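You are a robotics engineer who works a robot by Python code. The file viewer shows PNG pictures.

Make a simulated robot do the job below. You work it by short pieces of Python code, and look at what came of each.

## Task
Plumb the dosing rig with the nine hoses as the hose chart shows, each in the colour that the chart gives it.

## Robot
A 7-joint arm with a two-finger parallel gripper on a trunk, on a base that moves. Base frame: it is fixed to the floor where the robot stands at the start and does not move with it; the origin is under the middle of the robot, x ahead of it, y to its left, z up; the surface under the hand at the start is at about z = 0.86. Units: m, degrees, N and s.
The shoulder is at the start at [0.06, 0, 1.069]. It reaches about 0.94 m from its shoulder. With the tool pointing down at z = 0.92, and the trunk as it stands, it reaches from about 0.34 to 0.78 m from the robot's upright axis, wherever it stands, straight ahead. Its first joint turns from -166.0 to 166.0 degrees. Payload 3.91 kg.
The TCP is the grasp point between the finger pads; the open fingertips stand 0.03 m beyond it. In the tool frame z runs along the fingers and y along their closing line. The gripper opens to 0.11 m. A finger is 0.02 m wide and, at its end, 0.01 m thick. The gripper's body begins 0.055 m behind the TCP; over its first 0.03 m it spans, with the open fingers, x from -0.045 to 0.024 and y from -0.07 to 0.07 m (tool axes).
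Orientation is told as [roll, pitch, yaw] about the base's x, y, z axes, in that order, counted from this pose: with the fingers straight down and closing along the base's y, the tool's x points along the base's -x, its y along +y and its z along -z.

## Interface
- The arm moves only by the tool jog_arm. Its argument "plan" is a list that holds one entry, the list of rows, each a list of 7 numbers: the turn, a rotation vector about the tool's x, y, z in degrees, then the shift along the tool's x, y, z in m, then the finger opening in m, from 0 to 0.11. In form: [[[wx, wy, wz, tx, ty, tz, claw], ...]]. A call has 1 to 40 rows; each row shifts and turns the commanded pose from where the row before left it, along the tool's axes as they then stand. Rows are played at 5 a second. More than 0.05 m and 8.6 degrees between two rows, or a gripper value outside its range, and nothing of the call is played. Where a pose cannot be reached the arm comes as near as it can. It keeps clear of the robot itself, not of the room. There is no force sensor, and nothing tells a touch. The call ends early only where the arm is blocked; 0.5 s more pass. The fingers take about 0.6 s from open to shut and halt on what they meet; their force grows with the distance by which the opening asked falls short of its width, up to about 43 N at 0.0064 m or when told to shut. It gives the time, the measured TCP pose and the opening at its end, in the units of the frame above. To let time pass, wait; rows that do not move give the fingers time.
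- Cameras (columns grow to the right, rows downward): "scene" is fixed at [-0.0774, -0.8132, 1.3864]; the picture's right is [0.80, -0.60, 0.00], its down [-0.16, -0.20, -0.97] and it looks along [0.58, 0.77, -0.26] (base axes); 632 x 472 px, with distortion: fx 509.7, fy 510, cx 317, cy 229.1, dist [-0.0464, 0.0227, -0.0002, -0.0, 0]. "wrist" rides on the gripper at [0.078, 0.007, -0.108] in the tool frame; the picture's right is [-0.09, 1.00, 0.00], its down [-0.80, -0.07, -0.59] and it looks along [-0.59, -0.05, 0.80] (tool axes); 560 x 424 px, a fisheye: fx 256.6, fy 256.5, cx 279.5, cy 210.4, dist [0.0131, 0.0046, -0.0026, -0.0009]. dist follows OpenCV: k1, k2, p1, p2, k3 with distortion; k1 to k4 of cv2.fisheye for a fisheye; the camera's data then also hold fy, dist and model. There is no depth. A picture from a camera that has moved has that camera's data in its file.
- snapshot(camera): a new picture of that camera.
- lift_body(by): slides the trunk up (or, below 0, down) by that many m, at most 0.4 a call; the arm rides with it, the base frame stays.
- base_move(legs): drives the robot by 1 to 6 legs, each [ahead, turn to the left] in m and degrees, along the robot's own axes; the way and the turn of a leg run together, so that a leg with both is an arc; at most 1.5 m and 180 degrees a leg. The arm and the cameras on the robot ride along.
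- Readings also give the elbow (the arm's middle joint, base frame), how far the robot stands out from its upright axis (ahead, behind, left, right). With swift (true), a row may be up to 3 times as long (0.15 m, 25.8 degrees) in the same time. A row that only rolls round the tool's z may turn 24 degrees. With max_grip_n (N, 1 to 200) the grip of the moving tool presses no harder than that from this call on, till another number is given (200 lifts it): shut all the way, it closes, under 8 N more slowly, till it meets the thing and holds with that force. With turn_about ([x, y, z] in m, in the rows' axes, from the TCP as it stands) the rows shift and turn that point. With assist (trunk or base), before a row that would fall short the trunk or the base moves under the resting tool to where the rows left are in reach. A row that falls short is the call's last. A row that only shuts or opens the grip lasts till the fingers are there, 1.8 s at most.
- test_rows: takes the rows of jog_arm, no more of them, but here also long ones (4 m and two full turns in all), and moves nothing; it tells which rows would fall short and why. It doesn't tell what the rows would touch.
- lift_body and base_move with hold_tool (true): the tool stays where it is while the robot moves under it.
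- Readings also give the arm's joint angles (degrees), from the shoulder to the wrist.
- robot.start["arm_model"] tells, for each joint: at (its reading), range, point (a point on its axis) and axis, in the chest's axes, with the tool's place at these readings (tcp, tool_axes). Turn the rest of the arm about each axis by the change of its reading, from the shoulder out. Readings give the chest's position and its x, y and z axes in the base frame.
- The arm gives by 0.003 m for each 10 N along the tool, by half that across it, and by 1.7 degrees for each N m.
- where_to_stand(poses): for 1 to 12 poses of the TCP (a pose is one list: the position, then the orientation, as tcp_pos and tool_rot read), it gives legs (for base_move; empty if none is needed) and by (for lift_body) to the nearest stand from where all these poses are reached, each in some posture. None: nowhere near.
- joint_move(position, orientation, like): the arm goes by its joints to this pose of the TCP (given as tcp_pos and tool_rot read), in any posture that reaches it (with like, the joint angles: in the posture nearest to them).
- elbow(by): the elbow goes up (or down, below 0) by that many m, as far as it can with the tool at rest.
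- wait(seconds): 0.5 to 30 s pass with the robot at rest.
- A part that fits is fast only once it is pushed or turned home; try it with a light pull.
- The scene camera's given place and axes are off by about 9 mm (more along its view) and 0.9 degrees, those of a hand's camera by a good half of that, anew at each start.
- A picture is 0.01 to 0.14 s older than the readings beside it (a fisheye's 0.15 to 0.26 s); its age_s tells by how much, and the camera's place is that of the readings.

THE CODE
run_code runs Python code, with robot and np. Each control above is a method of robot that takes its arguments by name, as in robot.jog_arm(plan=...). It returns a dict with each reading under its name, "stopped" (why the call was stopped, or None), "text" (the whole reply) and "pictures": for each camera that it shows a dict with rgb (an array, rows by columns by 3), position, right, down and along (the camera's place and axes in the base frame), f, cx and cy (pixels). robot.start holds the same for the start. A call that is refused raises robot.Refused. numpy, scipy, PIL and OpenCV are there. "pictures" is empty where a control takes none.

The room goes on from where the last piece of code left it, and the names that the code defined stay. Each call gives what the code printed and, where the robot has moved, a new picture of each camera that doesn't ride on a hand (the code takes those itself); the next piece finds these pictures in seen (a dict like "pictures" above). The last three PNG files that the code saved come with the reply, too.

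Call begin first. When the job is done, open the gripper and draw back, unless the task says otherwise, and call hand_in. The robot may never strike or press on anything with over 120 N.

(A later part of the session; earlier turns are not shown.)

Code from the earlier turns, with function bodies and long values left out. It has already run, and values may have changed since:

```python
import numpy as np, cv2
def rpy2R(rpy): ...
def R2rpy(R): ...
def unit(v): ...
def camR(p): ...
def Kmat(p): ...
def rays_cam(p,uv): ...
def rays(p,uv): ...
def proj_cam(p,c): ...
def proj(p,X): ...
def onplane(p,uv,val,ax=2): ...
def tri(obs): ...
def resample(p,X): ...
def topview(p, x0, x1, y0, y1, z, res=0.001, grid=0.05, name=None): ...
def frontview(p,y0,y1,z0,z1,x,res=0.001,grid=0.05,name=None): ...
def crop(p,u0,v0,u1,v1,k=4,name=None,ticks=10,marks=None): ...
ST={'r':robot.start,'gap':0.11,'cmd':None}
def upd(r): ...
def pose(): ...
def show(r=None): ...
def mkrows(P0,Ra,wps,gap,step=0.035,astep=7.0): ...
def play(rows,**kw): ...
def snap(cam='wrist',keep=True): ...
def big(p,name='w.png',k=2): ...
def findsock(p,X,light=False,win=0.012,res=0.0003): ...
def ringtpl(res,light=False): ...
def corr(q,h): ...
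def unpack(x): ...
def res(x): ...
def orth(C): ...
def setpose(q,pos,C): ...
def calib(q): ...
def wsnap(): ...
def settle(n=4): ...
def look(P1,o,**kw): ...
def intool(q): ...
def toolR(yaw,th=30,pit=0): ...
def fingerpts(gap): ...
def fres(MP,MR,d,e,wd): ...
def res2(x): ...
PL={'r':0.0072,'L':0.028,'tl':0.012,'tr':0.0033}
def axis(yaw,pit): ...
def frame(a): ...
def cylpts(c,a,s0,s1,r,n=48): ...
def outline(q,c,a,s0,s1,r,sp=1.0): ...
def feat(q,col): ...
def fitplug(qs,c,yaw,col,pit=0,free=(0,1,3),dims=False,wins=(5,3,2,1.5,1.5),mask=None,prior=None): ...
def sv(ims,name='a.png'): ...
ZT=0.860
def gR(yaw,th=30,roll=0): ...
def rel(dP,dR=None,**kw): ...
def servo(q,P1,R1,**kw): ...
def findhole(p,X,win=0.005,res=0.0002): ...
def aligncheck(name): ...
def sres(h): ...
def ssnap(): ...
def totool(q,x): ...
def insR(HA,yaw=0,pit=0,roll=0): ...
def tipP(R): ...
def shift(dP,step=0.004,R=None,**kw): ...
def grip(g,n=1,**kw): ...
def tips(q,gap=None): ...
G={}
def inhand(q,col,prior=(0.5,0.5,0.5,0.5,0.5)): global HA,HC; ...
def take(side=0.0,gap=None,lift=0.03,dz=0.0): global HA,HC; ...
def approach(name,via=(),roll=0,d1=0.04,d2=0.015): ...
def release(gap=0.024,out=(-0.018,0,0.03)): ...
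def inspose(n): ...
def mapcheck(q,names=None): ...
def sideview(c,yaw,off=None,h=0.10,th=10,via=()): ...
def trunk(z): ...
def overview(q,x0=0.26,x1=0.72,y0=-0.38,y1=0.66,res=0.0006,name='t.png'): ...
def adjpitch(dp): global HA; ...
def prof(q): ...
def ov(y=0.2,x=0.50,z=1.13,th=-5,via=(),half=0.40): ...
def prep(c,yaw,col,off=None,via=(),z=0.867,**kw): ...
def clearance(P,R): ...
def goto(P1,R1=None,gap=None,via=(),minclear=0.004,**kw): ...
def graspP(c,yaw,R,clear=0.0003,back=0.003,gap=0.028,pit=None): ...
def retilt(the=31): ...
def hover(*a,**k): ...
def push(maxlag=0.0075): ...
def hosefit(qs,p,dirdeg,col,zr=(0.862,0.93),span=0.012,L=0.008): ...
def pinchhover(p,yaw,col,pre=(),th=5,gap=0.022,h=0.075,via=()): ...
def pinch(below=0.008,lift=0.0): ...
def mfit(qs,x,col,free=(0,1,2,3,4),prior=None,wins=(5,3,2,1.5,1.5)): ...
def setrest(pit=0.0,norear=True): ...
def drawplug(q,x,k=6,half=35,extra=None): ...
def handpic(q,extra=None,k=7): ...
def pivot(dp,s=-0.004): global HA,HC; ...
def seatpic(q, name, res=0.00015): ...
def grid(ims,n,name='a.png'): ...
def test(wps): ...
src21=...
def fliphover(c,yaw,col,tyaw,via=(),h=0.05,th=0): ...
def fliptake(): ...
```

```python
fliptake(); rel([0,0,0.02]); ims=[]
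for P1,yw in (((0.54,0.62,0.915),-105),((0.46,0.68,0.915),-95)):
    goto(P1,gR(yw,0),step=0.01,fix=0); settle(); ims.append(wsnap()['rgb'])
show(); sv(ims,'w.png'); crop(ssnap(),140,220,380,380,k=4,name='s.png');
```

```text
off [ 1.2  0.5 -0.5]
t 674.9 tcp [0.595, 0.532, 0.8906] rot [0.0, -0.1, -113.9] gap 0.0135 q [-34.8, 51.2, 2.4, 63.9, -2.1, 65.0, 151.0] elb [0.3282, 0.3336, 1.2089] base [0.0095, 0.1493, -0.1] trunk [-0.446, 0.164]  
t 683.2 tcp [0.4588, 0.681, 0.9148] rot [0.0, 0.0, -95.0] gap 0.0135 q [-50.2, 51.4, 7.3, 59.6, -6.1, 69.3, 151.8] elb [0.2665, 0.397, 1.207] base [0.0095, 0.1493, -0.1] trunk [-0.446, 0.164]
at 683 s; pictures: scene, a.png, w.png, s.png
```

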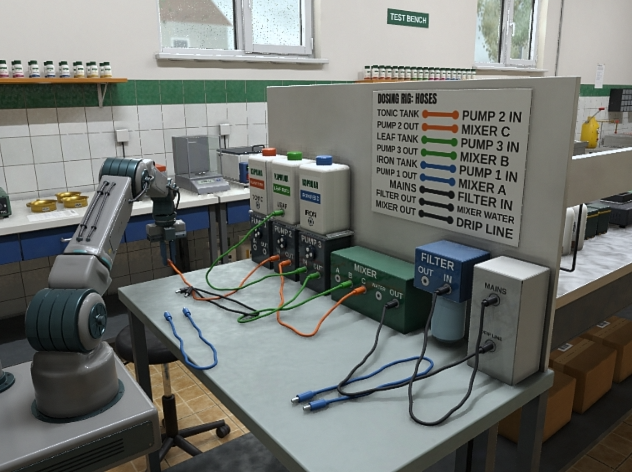

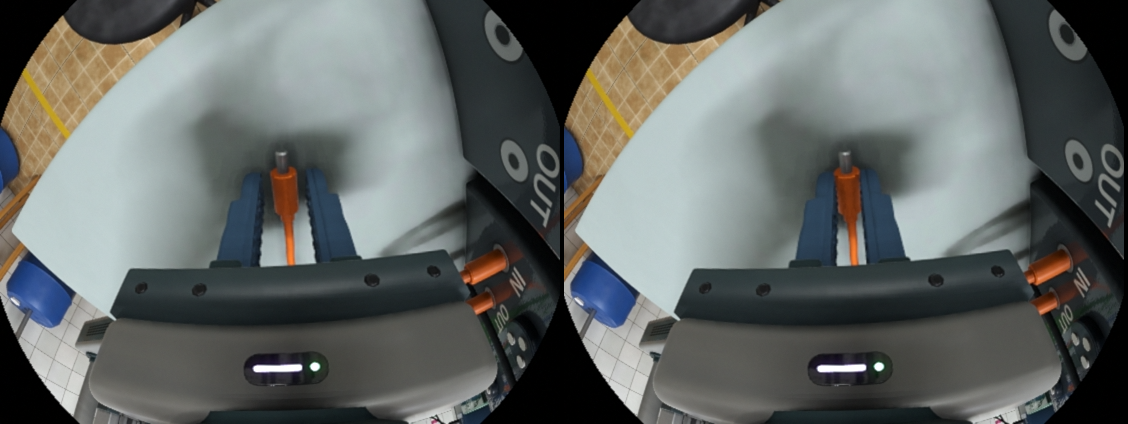

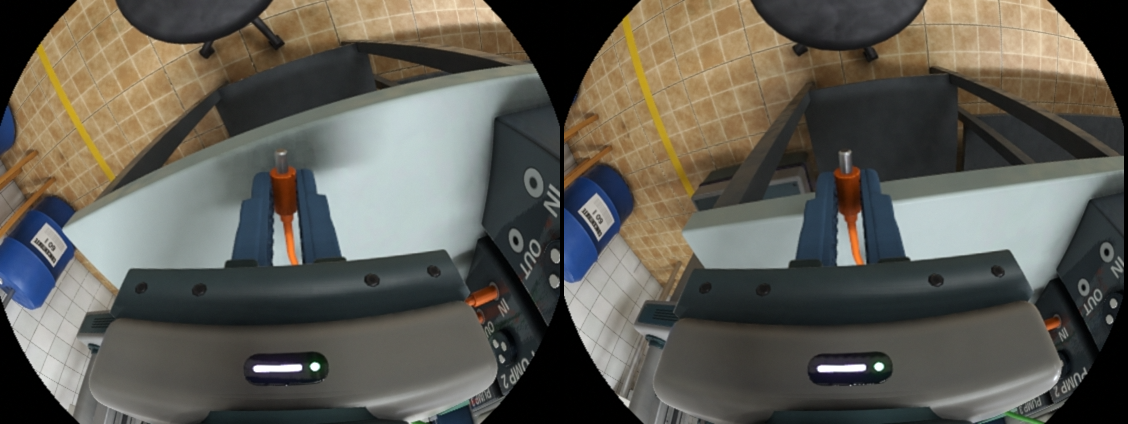

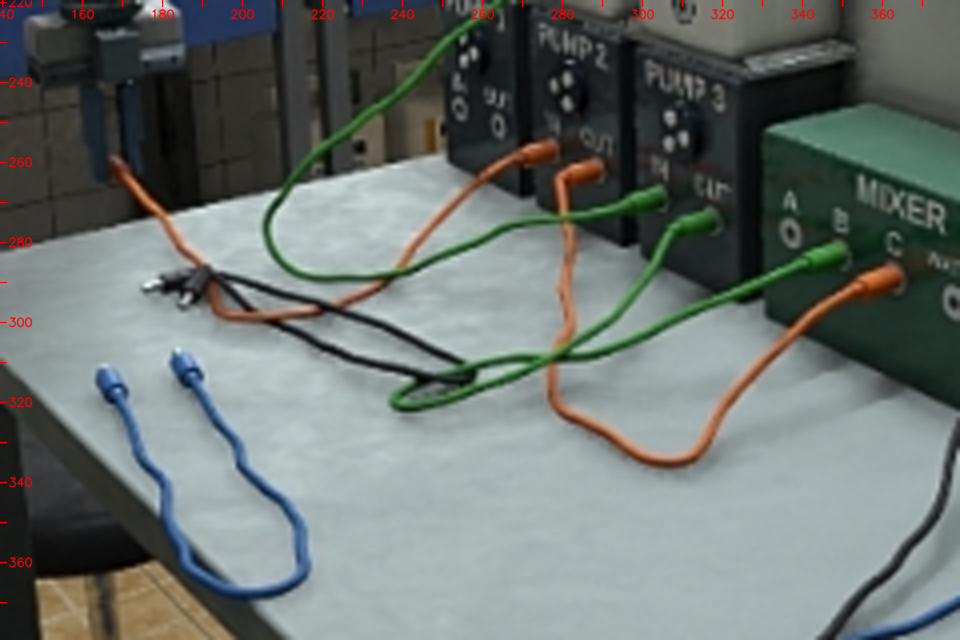

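```python
goto((0.38,0.68,0.905),gR(-85,0),step=0.01,fix=0)
goto((0.345,0.585,0.905),gR(-85,0),step=0.01,fix=0); settle()
P,R=pose(); goto((0.345,0.585,0.8925),R,step=0.005,fix=0); settle(); show()
grip(0.026); rel([0,0,0.08],step=0.02)
ST['gap']=0.11; qo=ov(0.38,z=1.12,th=-5,x=0.44,via=[((0.38,0.50,1.10),gR(-50,0))])
```

```text
t 691.9 tcp [0.3426, 0.5855, 0.8916] rot [-0.1, 0.2, -85.1] gap 0.0135 q [-49.8, 32.1, 10.3, 100.4, -7.1, 48.0, 148.2] elb [0.2111, 0.3335, 1.3024] base [0.0095, 0.1493, -0.1] trunk [-0.446, 0.164]
at 698 s; pictures: scene, t.png
```

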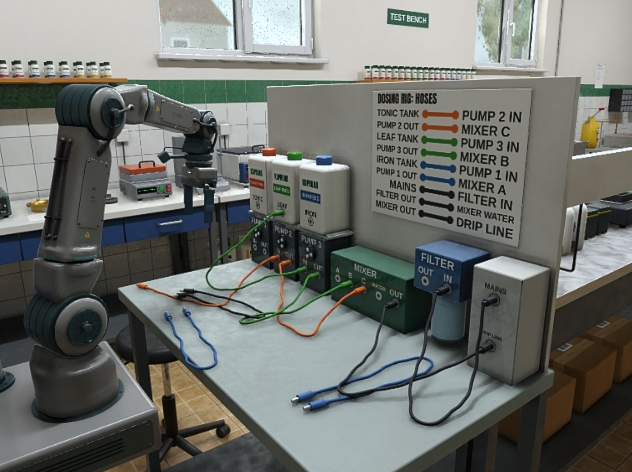

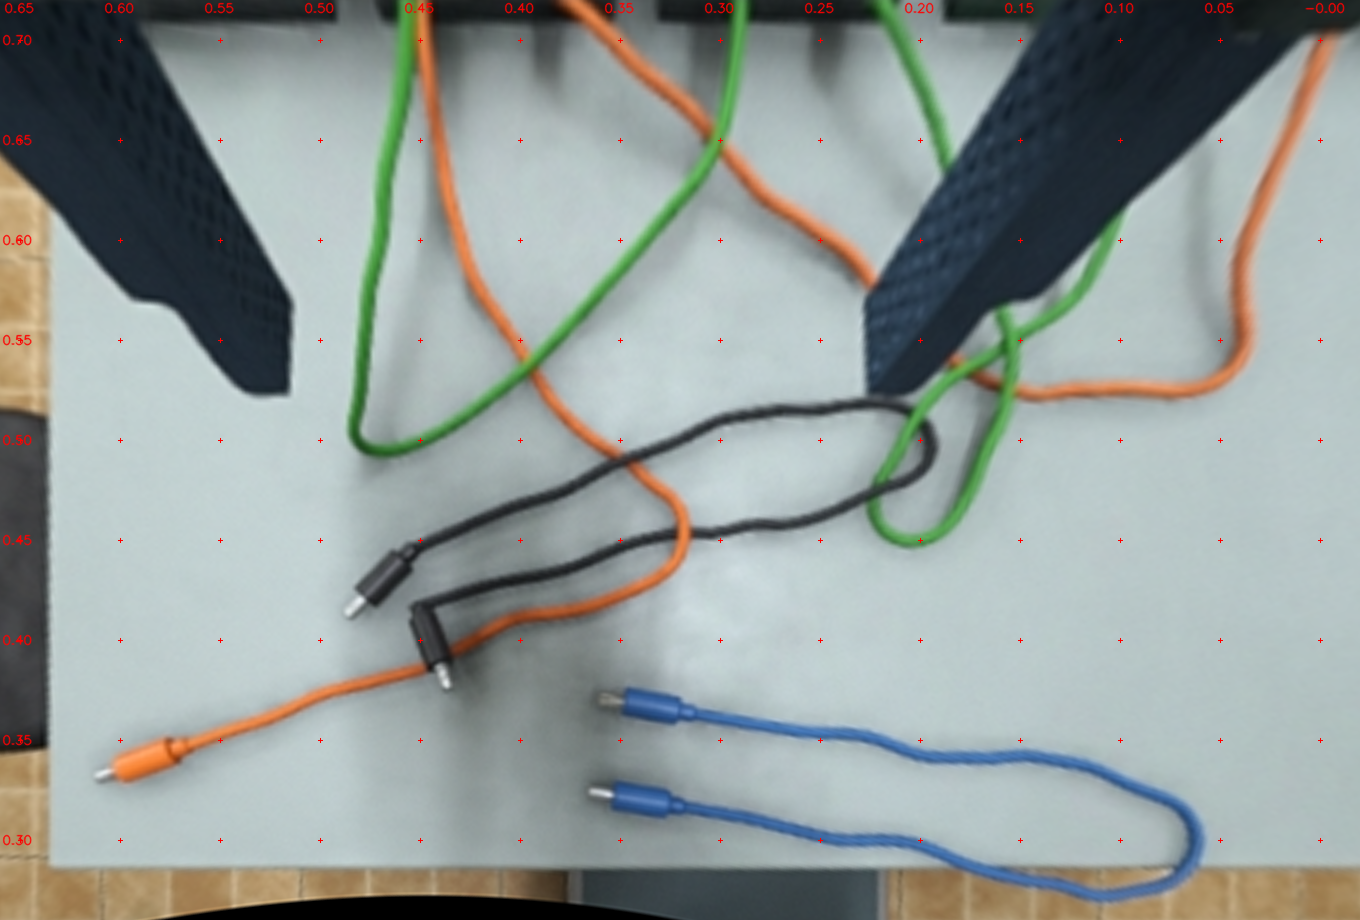

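```python
trunk(0.93)
qh=pinchhover((0.458,0.268),-80,'k',pre=[qo,ssnap()],gap=0.02)
```

```text
hose at [0.458 0.268 0.867] 0.52
t 702.7 tcp [0.4572, 0.2712, 0.9657] rot [-0.1, -5.1, -79.8] gap 0.0198 q [-15.4, 7.5, 4.9, 111.2, -6.3, 62.3, 102.9] elb [0.1487, 0.1737, 1.305] base [0.0095, 0.1493, -0.1] trunk [-0.376, 0.234]
at 703 s; pictures: scene, a.png
```

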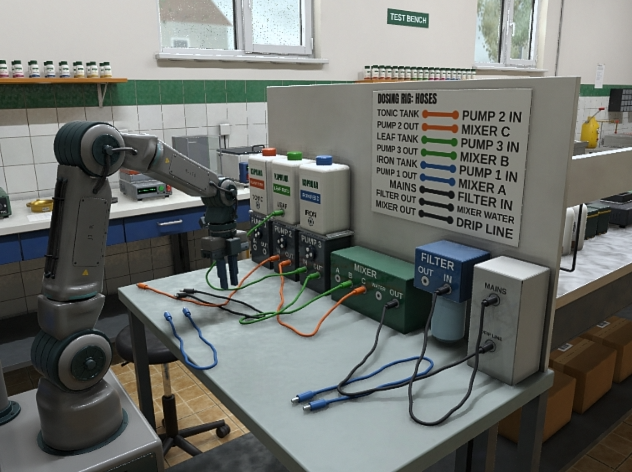

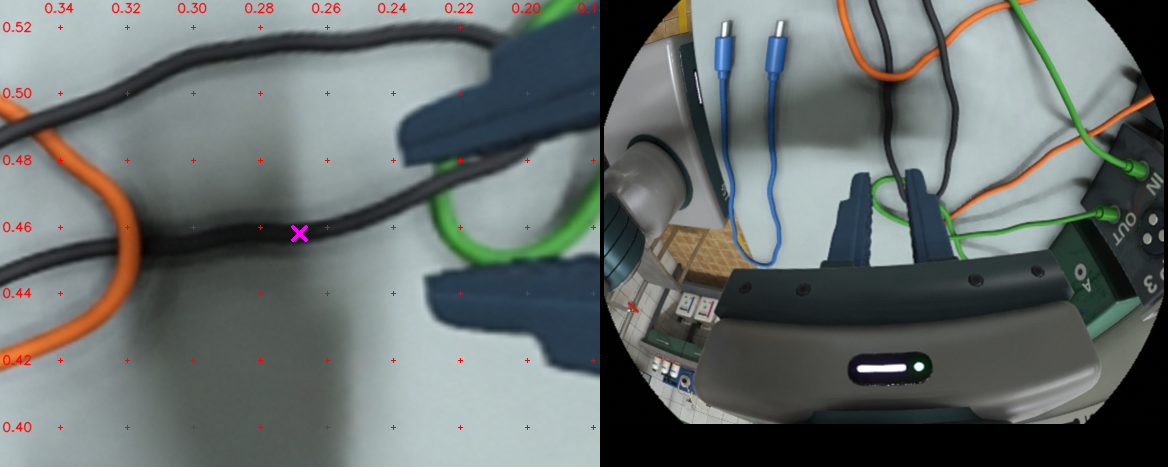

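```python
G['X'][2]=0.866
pinch(); ims=[]
assert 0.003<ST['r']['finger_gap']<0.008
for P1 in ((0.452,0.21,0.915),(0.44,0.13,0.92),(0.425,0.05,0.92)):
    goto(P1,gR(-88,5),step=0.01,fix=0); settle(); ims.append(crop(ssnap(),120,230,380,380,k=2))
sv(ims,'s.png'); show()
```

```text
off [ 0.8 -0.2 -0.4]
t 707.0 tcp [0.4588, 0.2696, 0.8923] rot [0.1, -5.1, -80.2] gap 0.0052 q [-16.0, 13.0, 4.4, 117.5, -7.7, 50.7, 105.3] elb [0.1828, 0.1859, 1.2935] base [0.0095, 0.1493, -0.1] trunk [-0.376, 0.234]  
t 717.4 tcp [0.4251, 0.0484, 0.9195] rot [0.1, -5.2, -87.9] gap 0.0053 q [3.2, 4.6, -9.9, 123.3, -5.4, 50.9, 78.0] elb [0.137, 0.139, 1.3108] base [0.0095, 0.1493, -0.1] trunk [-0.376, 0.234]
at 717 s; pictures: scene, a.png, s.png
```

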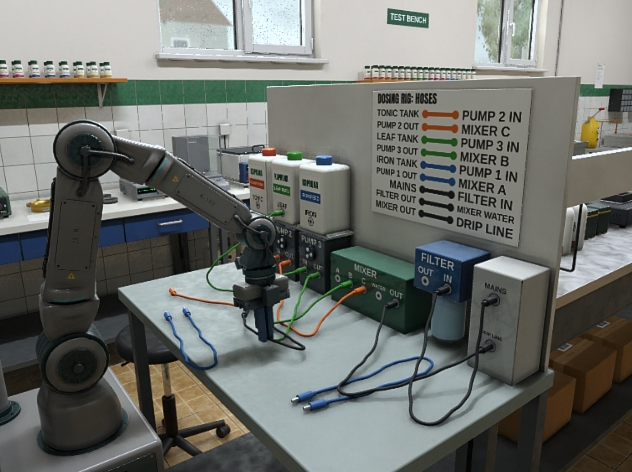

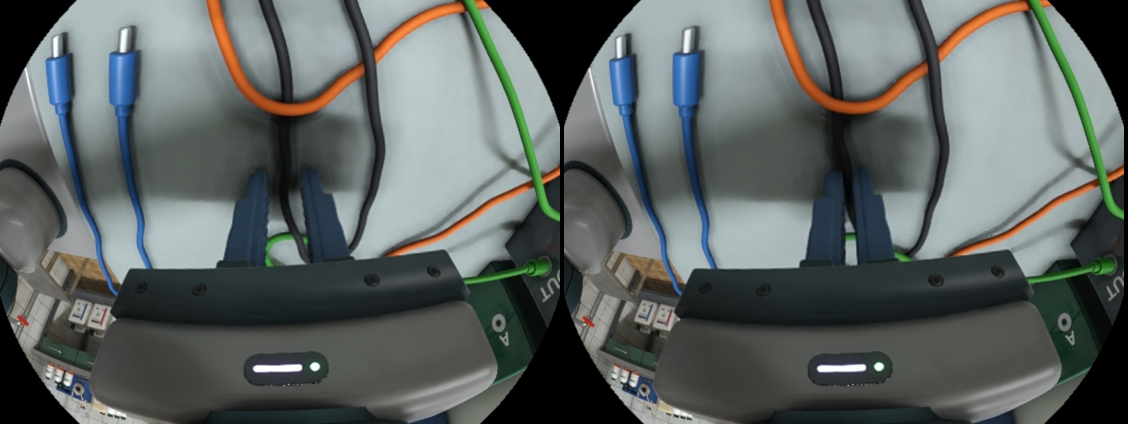

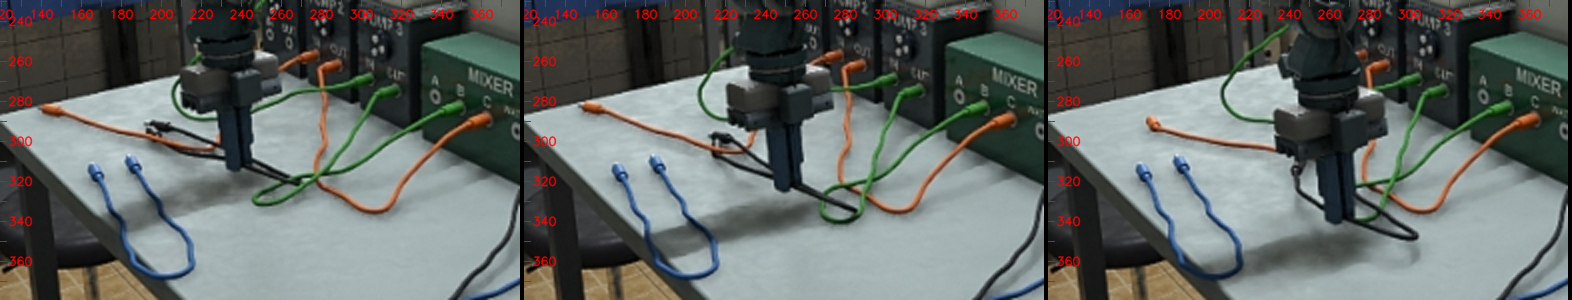

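```python
goto((0.415,-0.03,0.915),gR(-90,5),step=0.01,fix=0); settle()
crop(ssnap(),140,230,380,390,k=5,name='s.png')
goto((0.415,-0.03,0.897),gR(-90,5),step=0.006,fix=0); grip(0.02,max_grip_n=200); rel([0,0,0.08],step=0.02)
ST['gap']=0.11; qo=ov(0.2,z=1.12,th=-5,x=0.46,via=[((0.44,0.05,1.08),gR(-50,0))])
```

```text
at 728 s; pictures: scene, s.png, t.png
```

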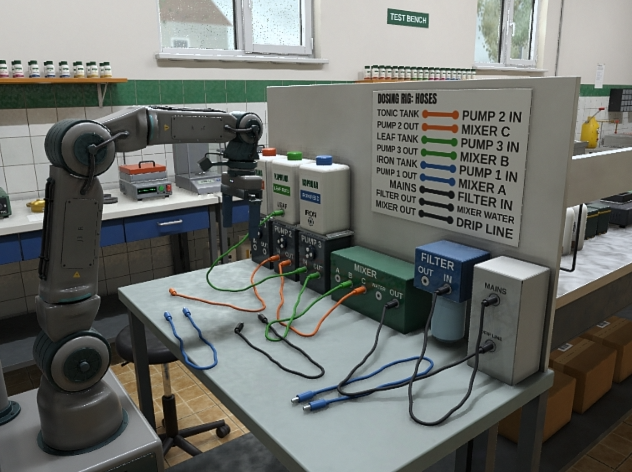

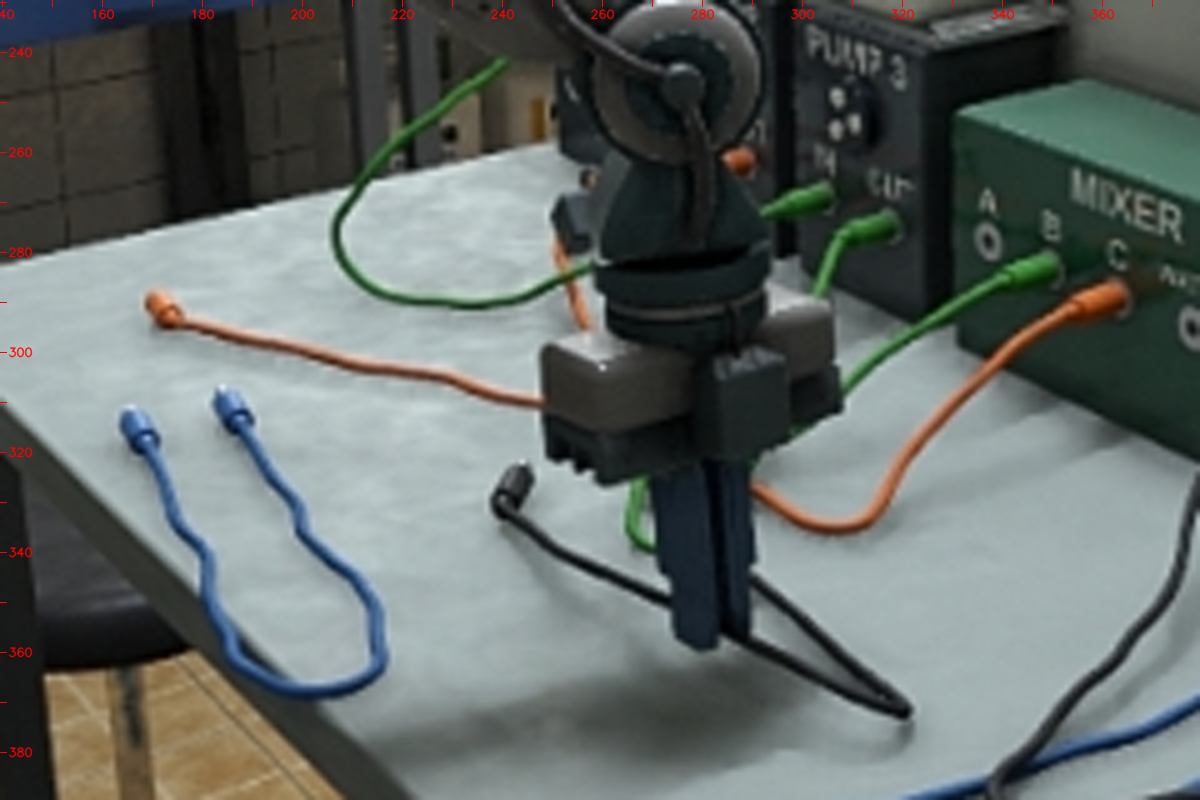

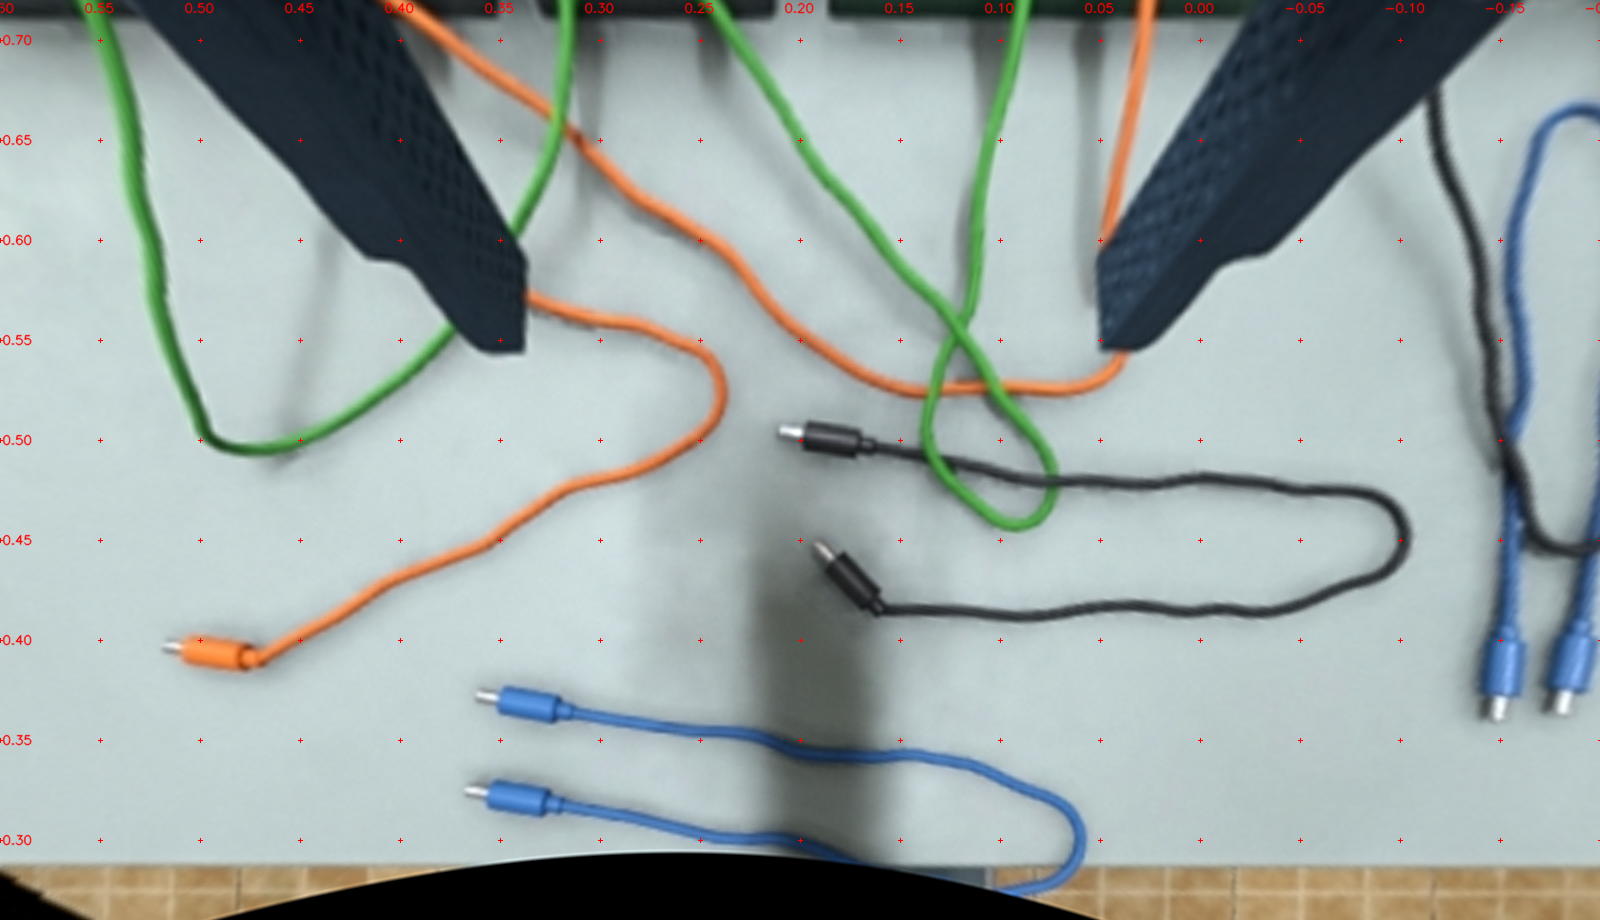

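```python
ST['gap']=0.026; G['norear']=True; trunk(0.88)
prep((0.43,0.173),42,'k',off=50)
setrest(0)
```

```text
multi [ 0.4301  0.1757  0.8679 44.5493 -1.3962] 0.26 [75, 65, 60]
last  [ 0.4299  0.1762  0.8679 43.5317 -1.3962] 0.15 [62]
t 737.0 tcp [0.4198, 0.1665, 0.9088] rot [-0.2, -30.0, 44.1] gap 0.0258 q [2.2, -8.7, -7.8, 134.7, 35.8, 41.2, -79.1] elb [0.0478, 0.1474, 1.2636] base [0.0095, 0.1493, -0.1] trunk [-0.324, 0.286]  
[ 0.4301  0.1762  0.867  43.6546  0.    ] 0.07 [75]
[ 0.4309  0.176   0.867  43.8327  0.    ] 0.13 [69]
[ 0.4307  0.177   0.867  43.6417  0.    ] 0.19 [65]
at 737 s; pictures: scene, t.png, a.png, d.png
```

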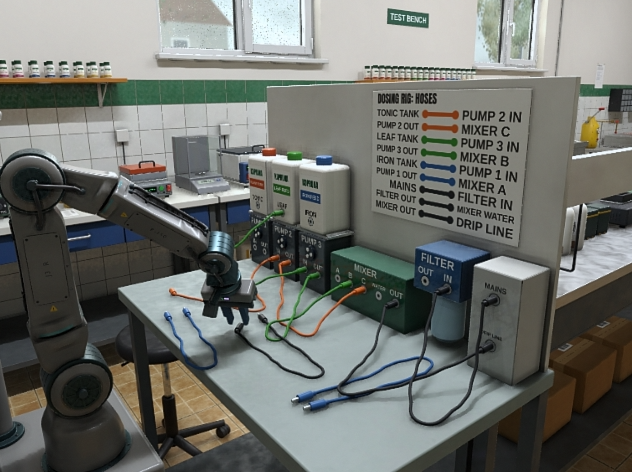

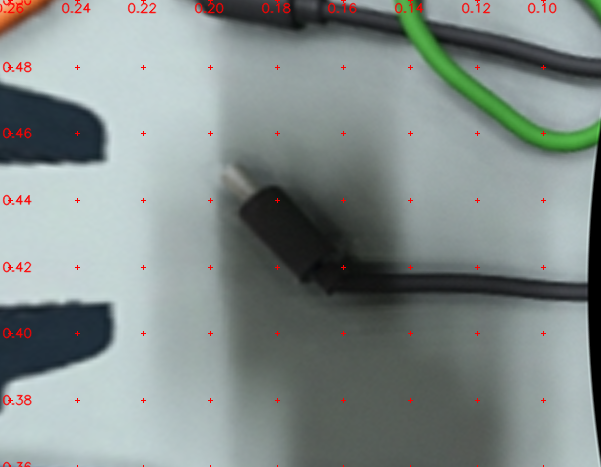

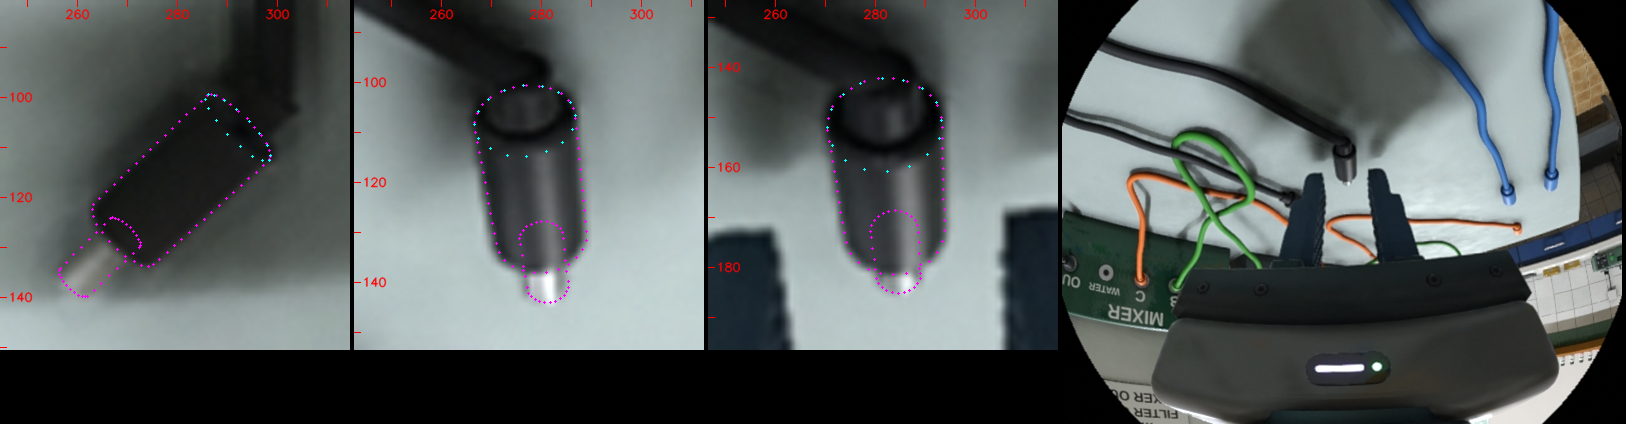

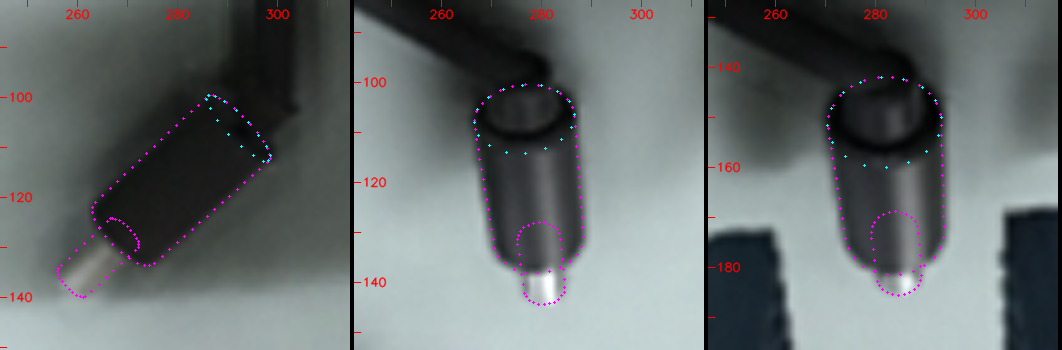

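```python
take(); ims=[]
goto((0.50,0.05,1.12),gR(20,25),step=0.025,fix=0); trunk(1.03)
for P1 in ((0.48,-0.15,1.20),(0.47,-0.28,1.22),(0.46,-0.36,1.22)):
    goto(P1,gR(-5,30,-8),step=0.012,fix=0); settle(); ims.append(crop(ssnap(),200,240,460,430,k=2))
sv(ims,'s.png'); show()
```

```text
down: off by [ 0.5 -0.3 -0.1]
x3 [ 0.4301  0.1755  0.867  43.8898  0.    ] 0.19 [58]
in tool [ 0.0016 -0.0001  0.027 ] [-0.8672  0.0039  0.4979]
t 740.9 tcp [0.4204, 0.1664, 0.9212] rot [-0.2, -29.9, 43.7] gap 0.0134 q [2.4, -9.9, -7.3, 133.5, 34.0, 42.8, -76.1] elb [0.0371, 0.146, 1.2635] base [0.0095, 0.1493, -0.1] trunk [-0.324, 0.286]  
in hand change mm [ 0.1  0.  -0.1] pitch -0.2 0.07 [13]
t 759.6 tcp [0.4595, -0.3602, 1.2191] rot [-9.2, -29.8, -0.3] gap 0.0134 q [45.5, 28.8, -22.4, 60.3, 33.8, 71.7, -65.4] elb [0.2077, -0.0139, 1.3435] base [0.0095, 0.1493, -0.1] trunk [-0.473, 0.137]
at 760 s; pictures: scene, a.png, s.png
```

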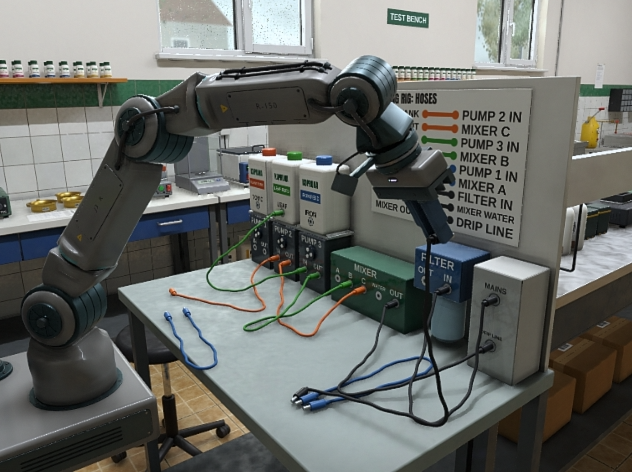

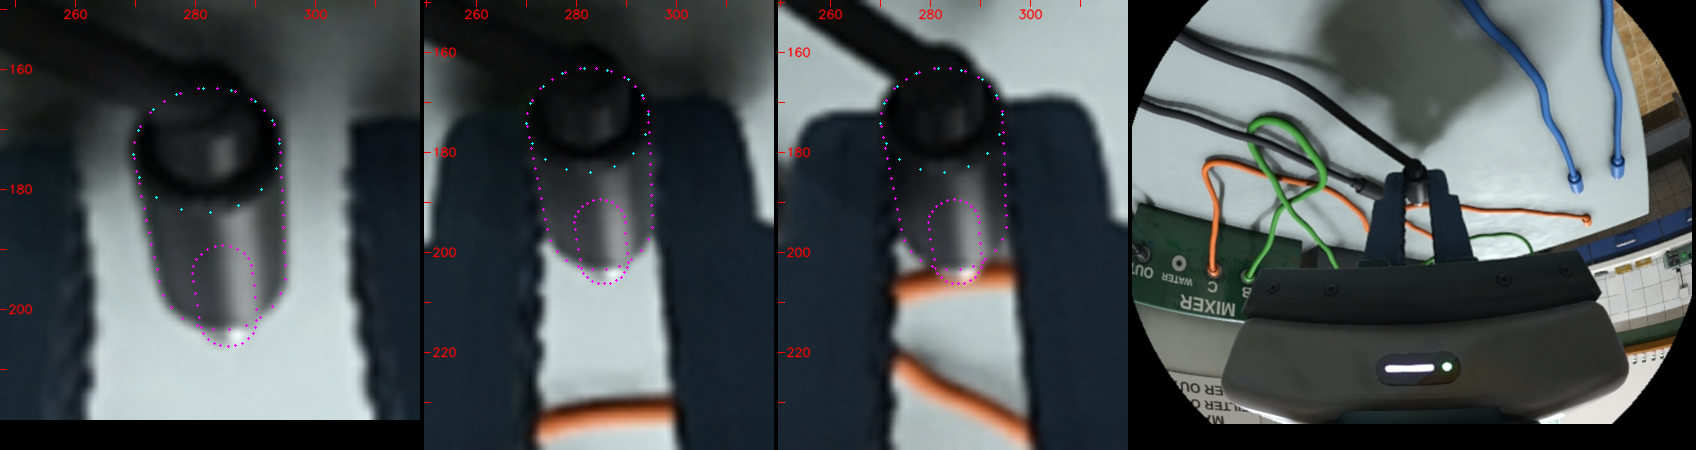

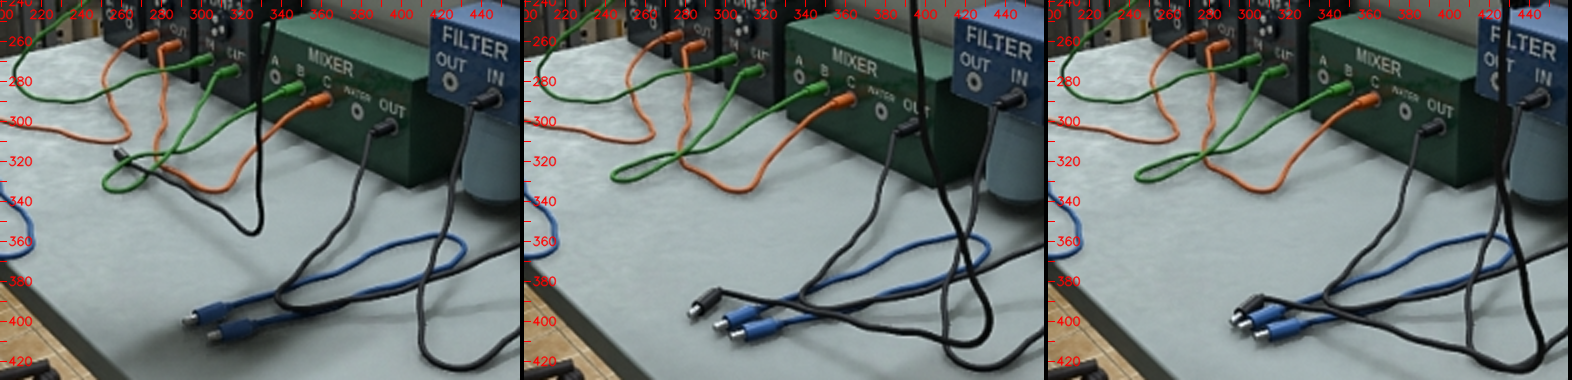

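```python
goto((0.48,-0.25,1.36),gR(-5,35),step=0.02,fix=0); trunk(1.10)
goto((0.50,-0.12,1.50),gR(0,40),step=0.02,fix=0); s0=ssnap()
goto((0.52,0.20,1.50),gR(0,40),step=0.015,fix=0); upd(robot.wait(seconds=2)); s1=ssnap(); show()
goto((0.51,0.10,1.36),gR(0,35),step=0.012,fix=0); settle(); s2=ssnap(); trunk(0.98)
goto((0.52,-0.02,1.20),gR(0,30),step=0.015,fix=0); settle(); s3=ssnap()
sv([crop(s,160,200,400,420,k=2) for s in (s0,s1,s2,s3)],'s.png'); show()
```

```text
t 774.9 tcp [0.5198, 0.1999, 1.4999] rot [-0.4, -40.2, 0.2] gap 0.0134 q [1.0, -2.7, 9.5, 69.2, -5.5, 73.6, 8.1] elb [0.0855, 0.154, 1.486] base [0.0095, 0.1493, -0.1] trunk [-0.547, 0.063]  
t 789.3 tcp [0.5223, -0.0198, 1.1981] rot [0.1, -30.1, -0.1] gap 0.0134 q [12.4, 0.2, -13.1, 93.6, 14.7, 59.5, -29.9] elb [0.1003, 0.1339, 1.3623] base [0.0095, 0.1493, -0.1] trunk [-0.426, 0.184]
at 790 s; pictures: scene, s.png
```

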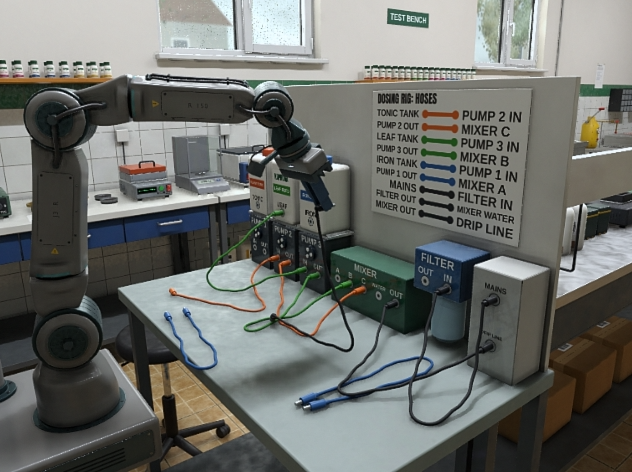

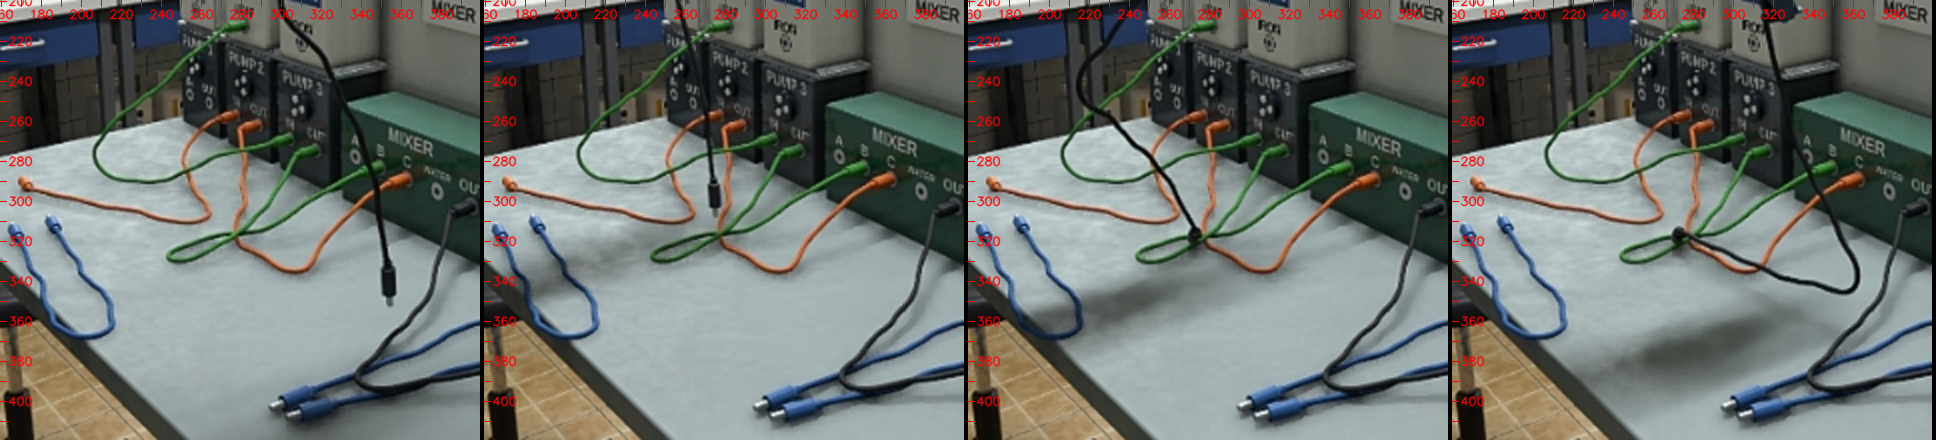

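```python
goto((0.52,0.10,1.36),gR(0,35),step=0.02,fix=0); trunk(1.08)
goto((0.50,0.20,1.49),gR(0,40),step=0.015,fix=0)
goto((0.41,0.22,1.49),gR(0,38),step=0.008,fix=0); upd(robot.wait(seconds=2)); s1=ssnap(); show()
goto((0.42,0.10,1.36),gR(0,30),step=0.012,fix=0); settle(); s2=ssnap()
goto((0.47,-0.02,1.22),gR(0,28),step=0.015,fix=0); settle(); s3=ssnap()
sv([crop(s,160,200,400,420,k=2) for s in (s1,s2,s3)],'s.png'); show()
```

```text
t 804.6 tcp [0.4103, 0.2202, 1.4909] rot [-0.1, -37.8, 0.2] gap 0.0134 q [-0.8, -15.2, 10.7, 76.4, -4.7, 81.6, 11.2] elb [0.0028, 0.153, 1.4537] base [0.0095, 0.1493, -0.1] trunk [-0.524, 0.086]  
t 815.9 tcp [0.47, -0.0227, 1.2204] rot [-0.6, -28.0, -0.1] gap 0.0134 q [2.6, -5.8, -23.9, 110.8, 12.4, 49.7, -32.8] elb [0.0607, 0.1319, 1.4561] base [0.0095, 0.1493, -0.1] trunk [-0.524, 0.086]
at 816 s; pictures: scene, s.png
```

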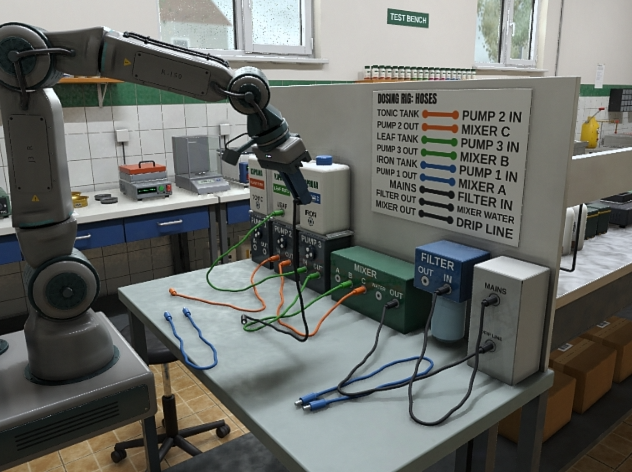

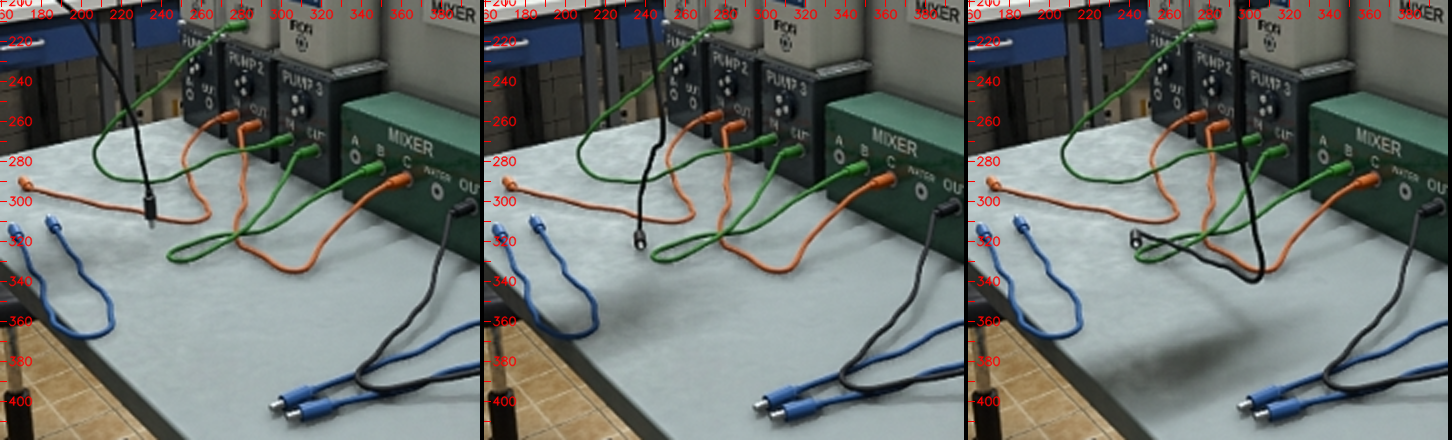

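```python
goto((0.54,-0.05,1.14),gR(0,28),step=0.02,fix=0); trunk(0.89)
approach('WATER',via=[((0.56,-0.02,1.02),gR(0,30))],d2=0.022)
crop(ssnap(),180,220,460,420,k=4,name='s.png');
```

```text
WATER hole-map [ 0.   0.2 -1. ] score 0.97 hole-tip [39.3  0.4 -0.6] axis yaw -0.2 pitch 0.4
WATER hole-map [ 0.   1.2 -0.4] score 0.98 hole-tip [21.7 -0.1  0.4] axis yaw 0.3 pitch -0.2
t 825.2 tcp [0.6543, 0.0062, 0.9536] rot [0.1, -29.7, 0.2] gap 0.0134 q [1.0, 21.9, -20.2, 92.5, 25.6, 40.9, -34.0] elb [0.2427, 0.1344, 1.2359] base [0.0095, 0.1493, -0.1] trunk [-0.338, 0.272]  
in hand change mm [-0.   0.  -0.1] pitch -0.0 0.06 [5]
at 825 s; pictures: scene, b.png, s.png
```

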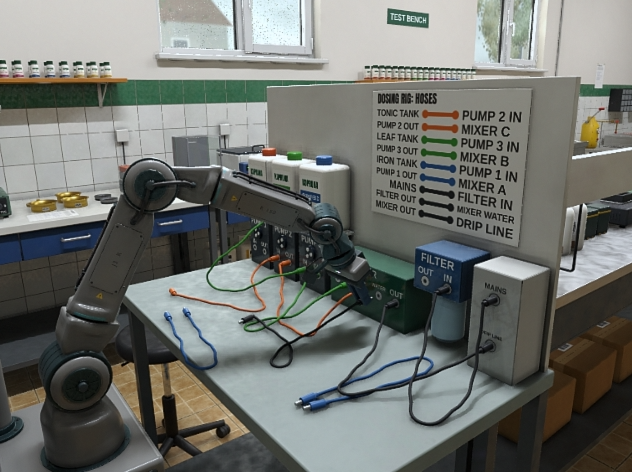

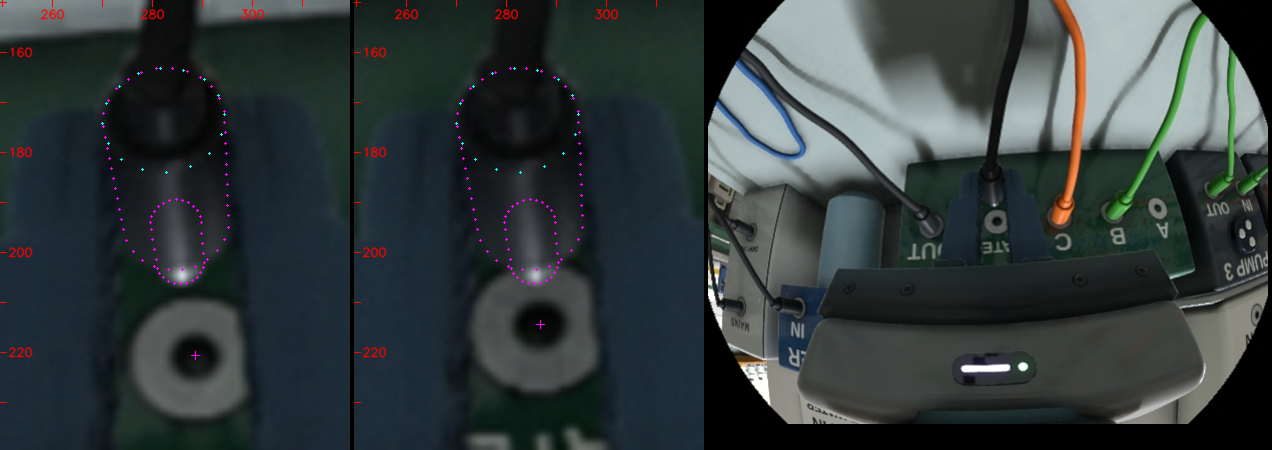

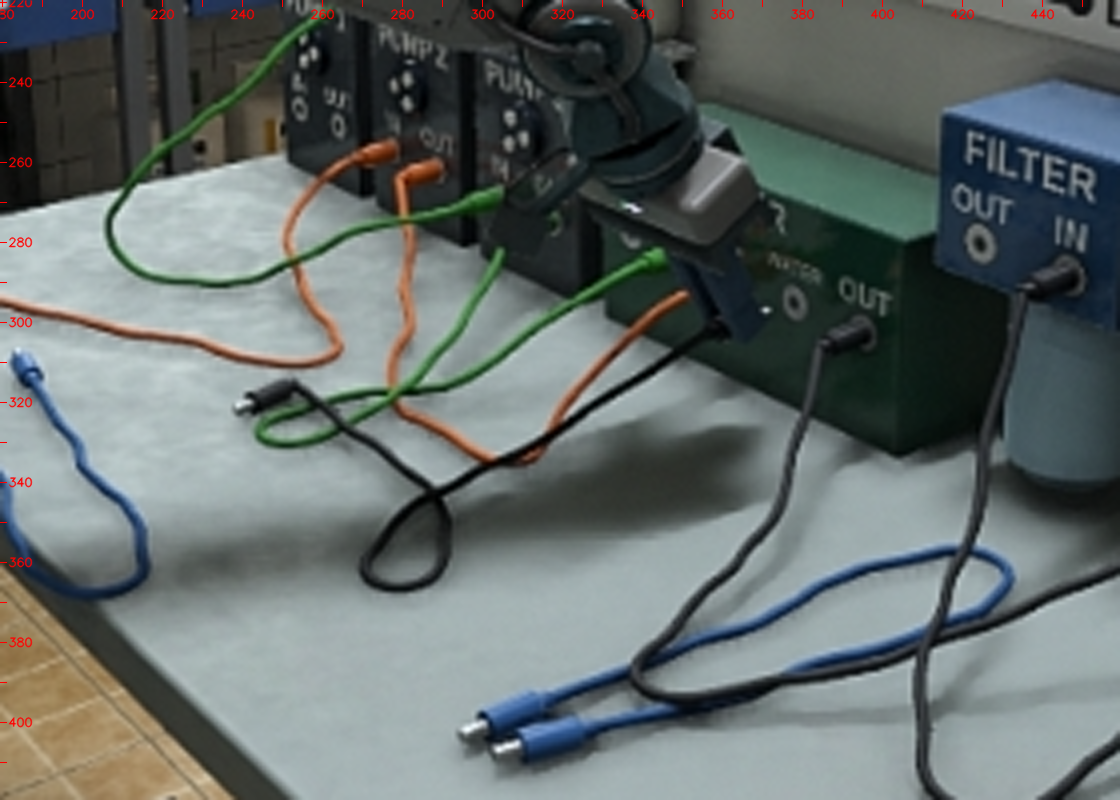

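```python
if push():
    release(); ST['gap']=0.11; qo=ov(0.10,z=1.10,th=-3,x=0.48)
```

```text
cmd 5.0 depth 5.4 lag [-0.4  0.3 -1. ] [0.1, -29.5, 0.1] 0.0134 
 cmd 16.5 depth 12.2 lag [ 4.3  1.  -0.3] [0.2, -29.2, 0.1] 0.0134 
 cmd 18.5 depth 12.4 lag [ 6.1  1.1 -0.5] [0.2, -29.0, 0.1] 0.0134 
 cmd 10.4 depth 11.9 lag [-1.5  1.   0.1] [0.1, -29.7, 0.2] 0.0134 
 cmd 12.4 depth 12.0 lag [ 0.4  1.  -0. ] [0.1, -29.7, 0.2] 0.0134 
HOME
seated: centre off mm [5.5 0.9 0. ] 0.32 [31]
at 838 s; pictures: scene, c.png, t.png
```

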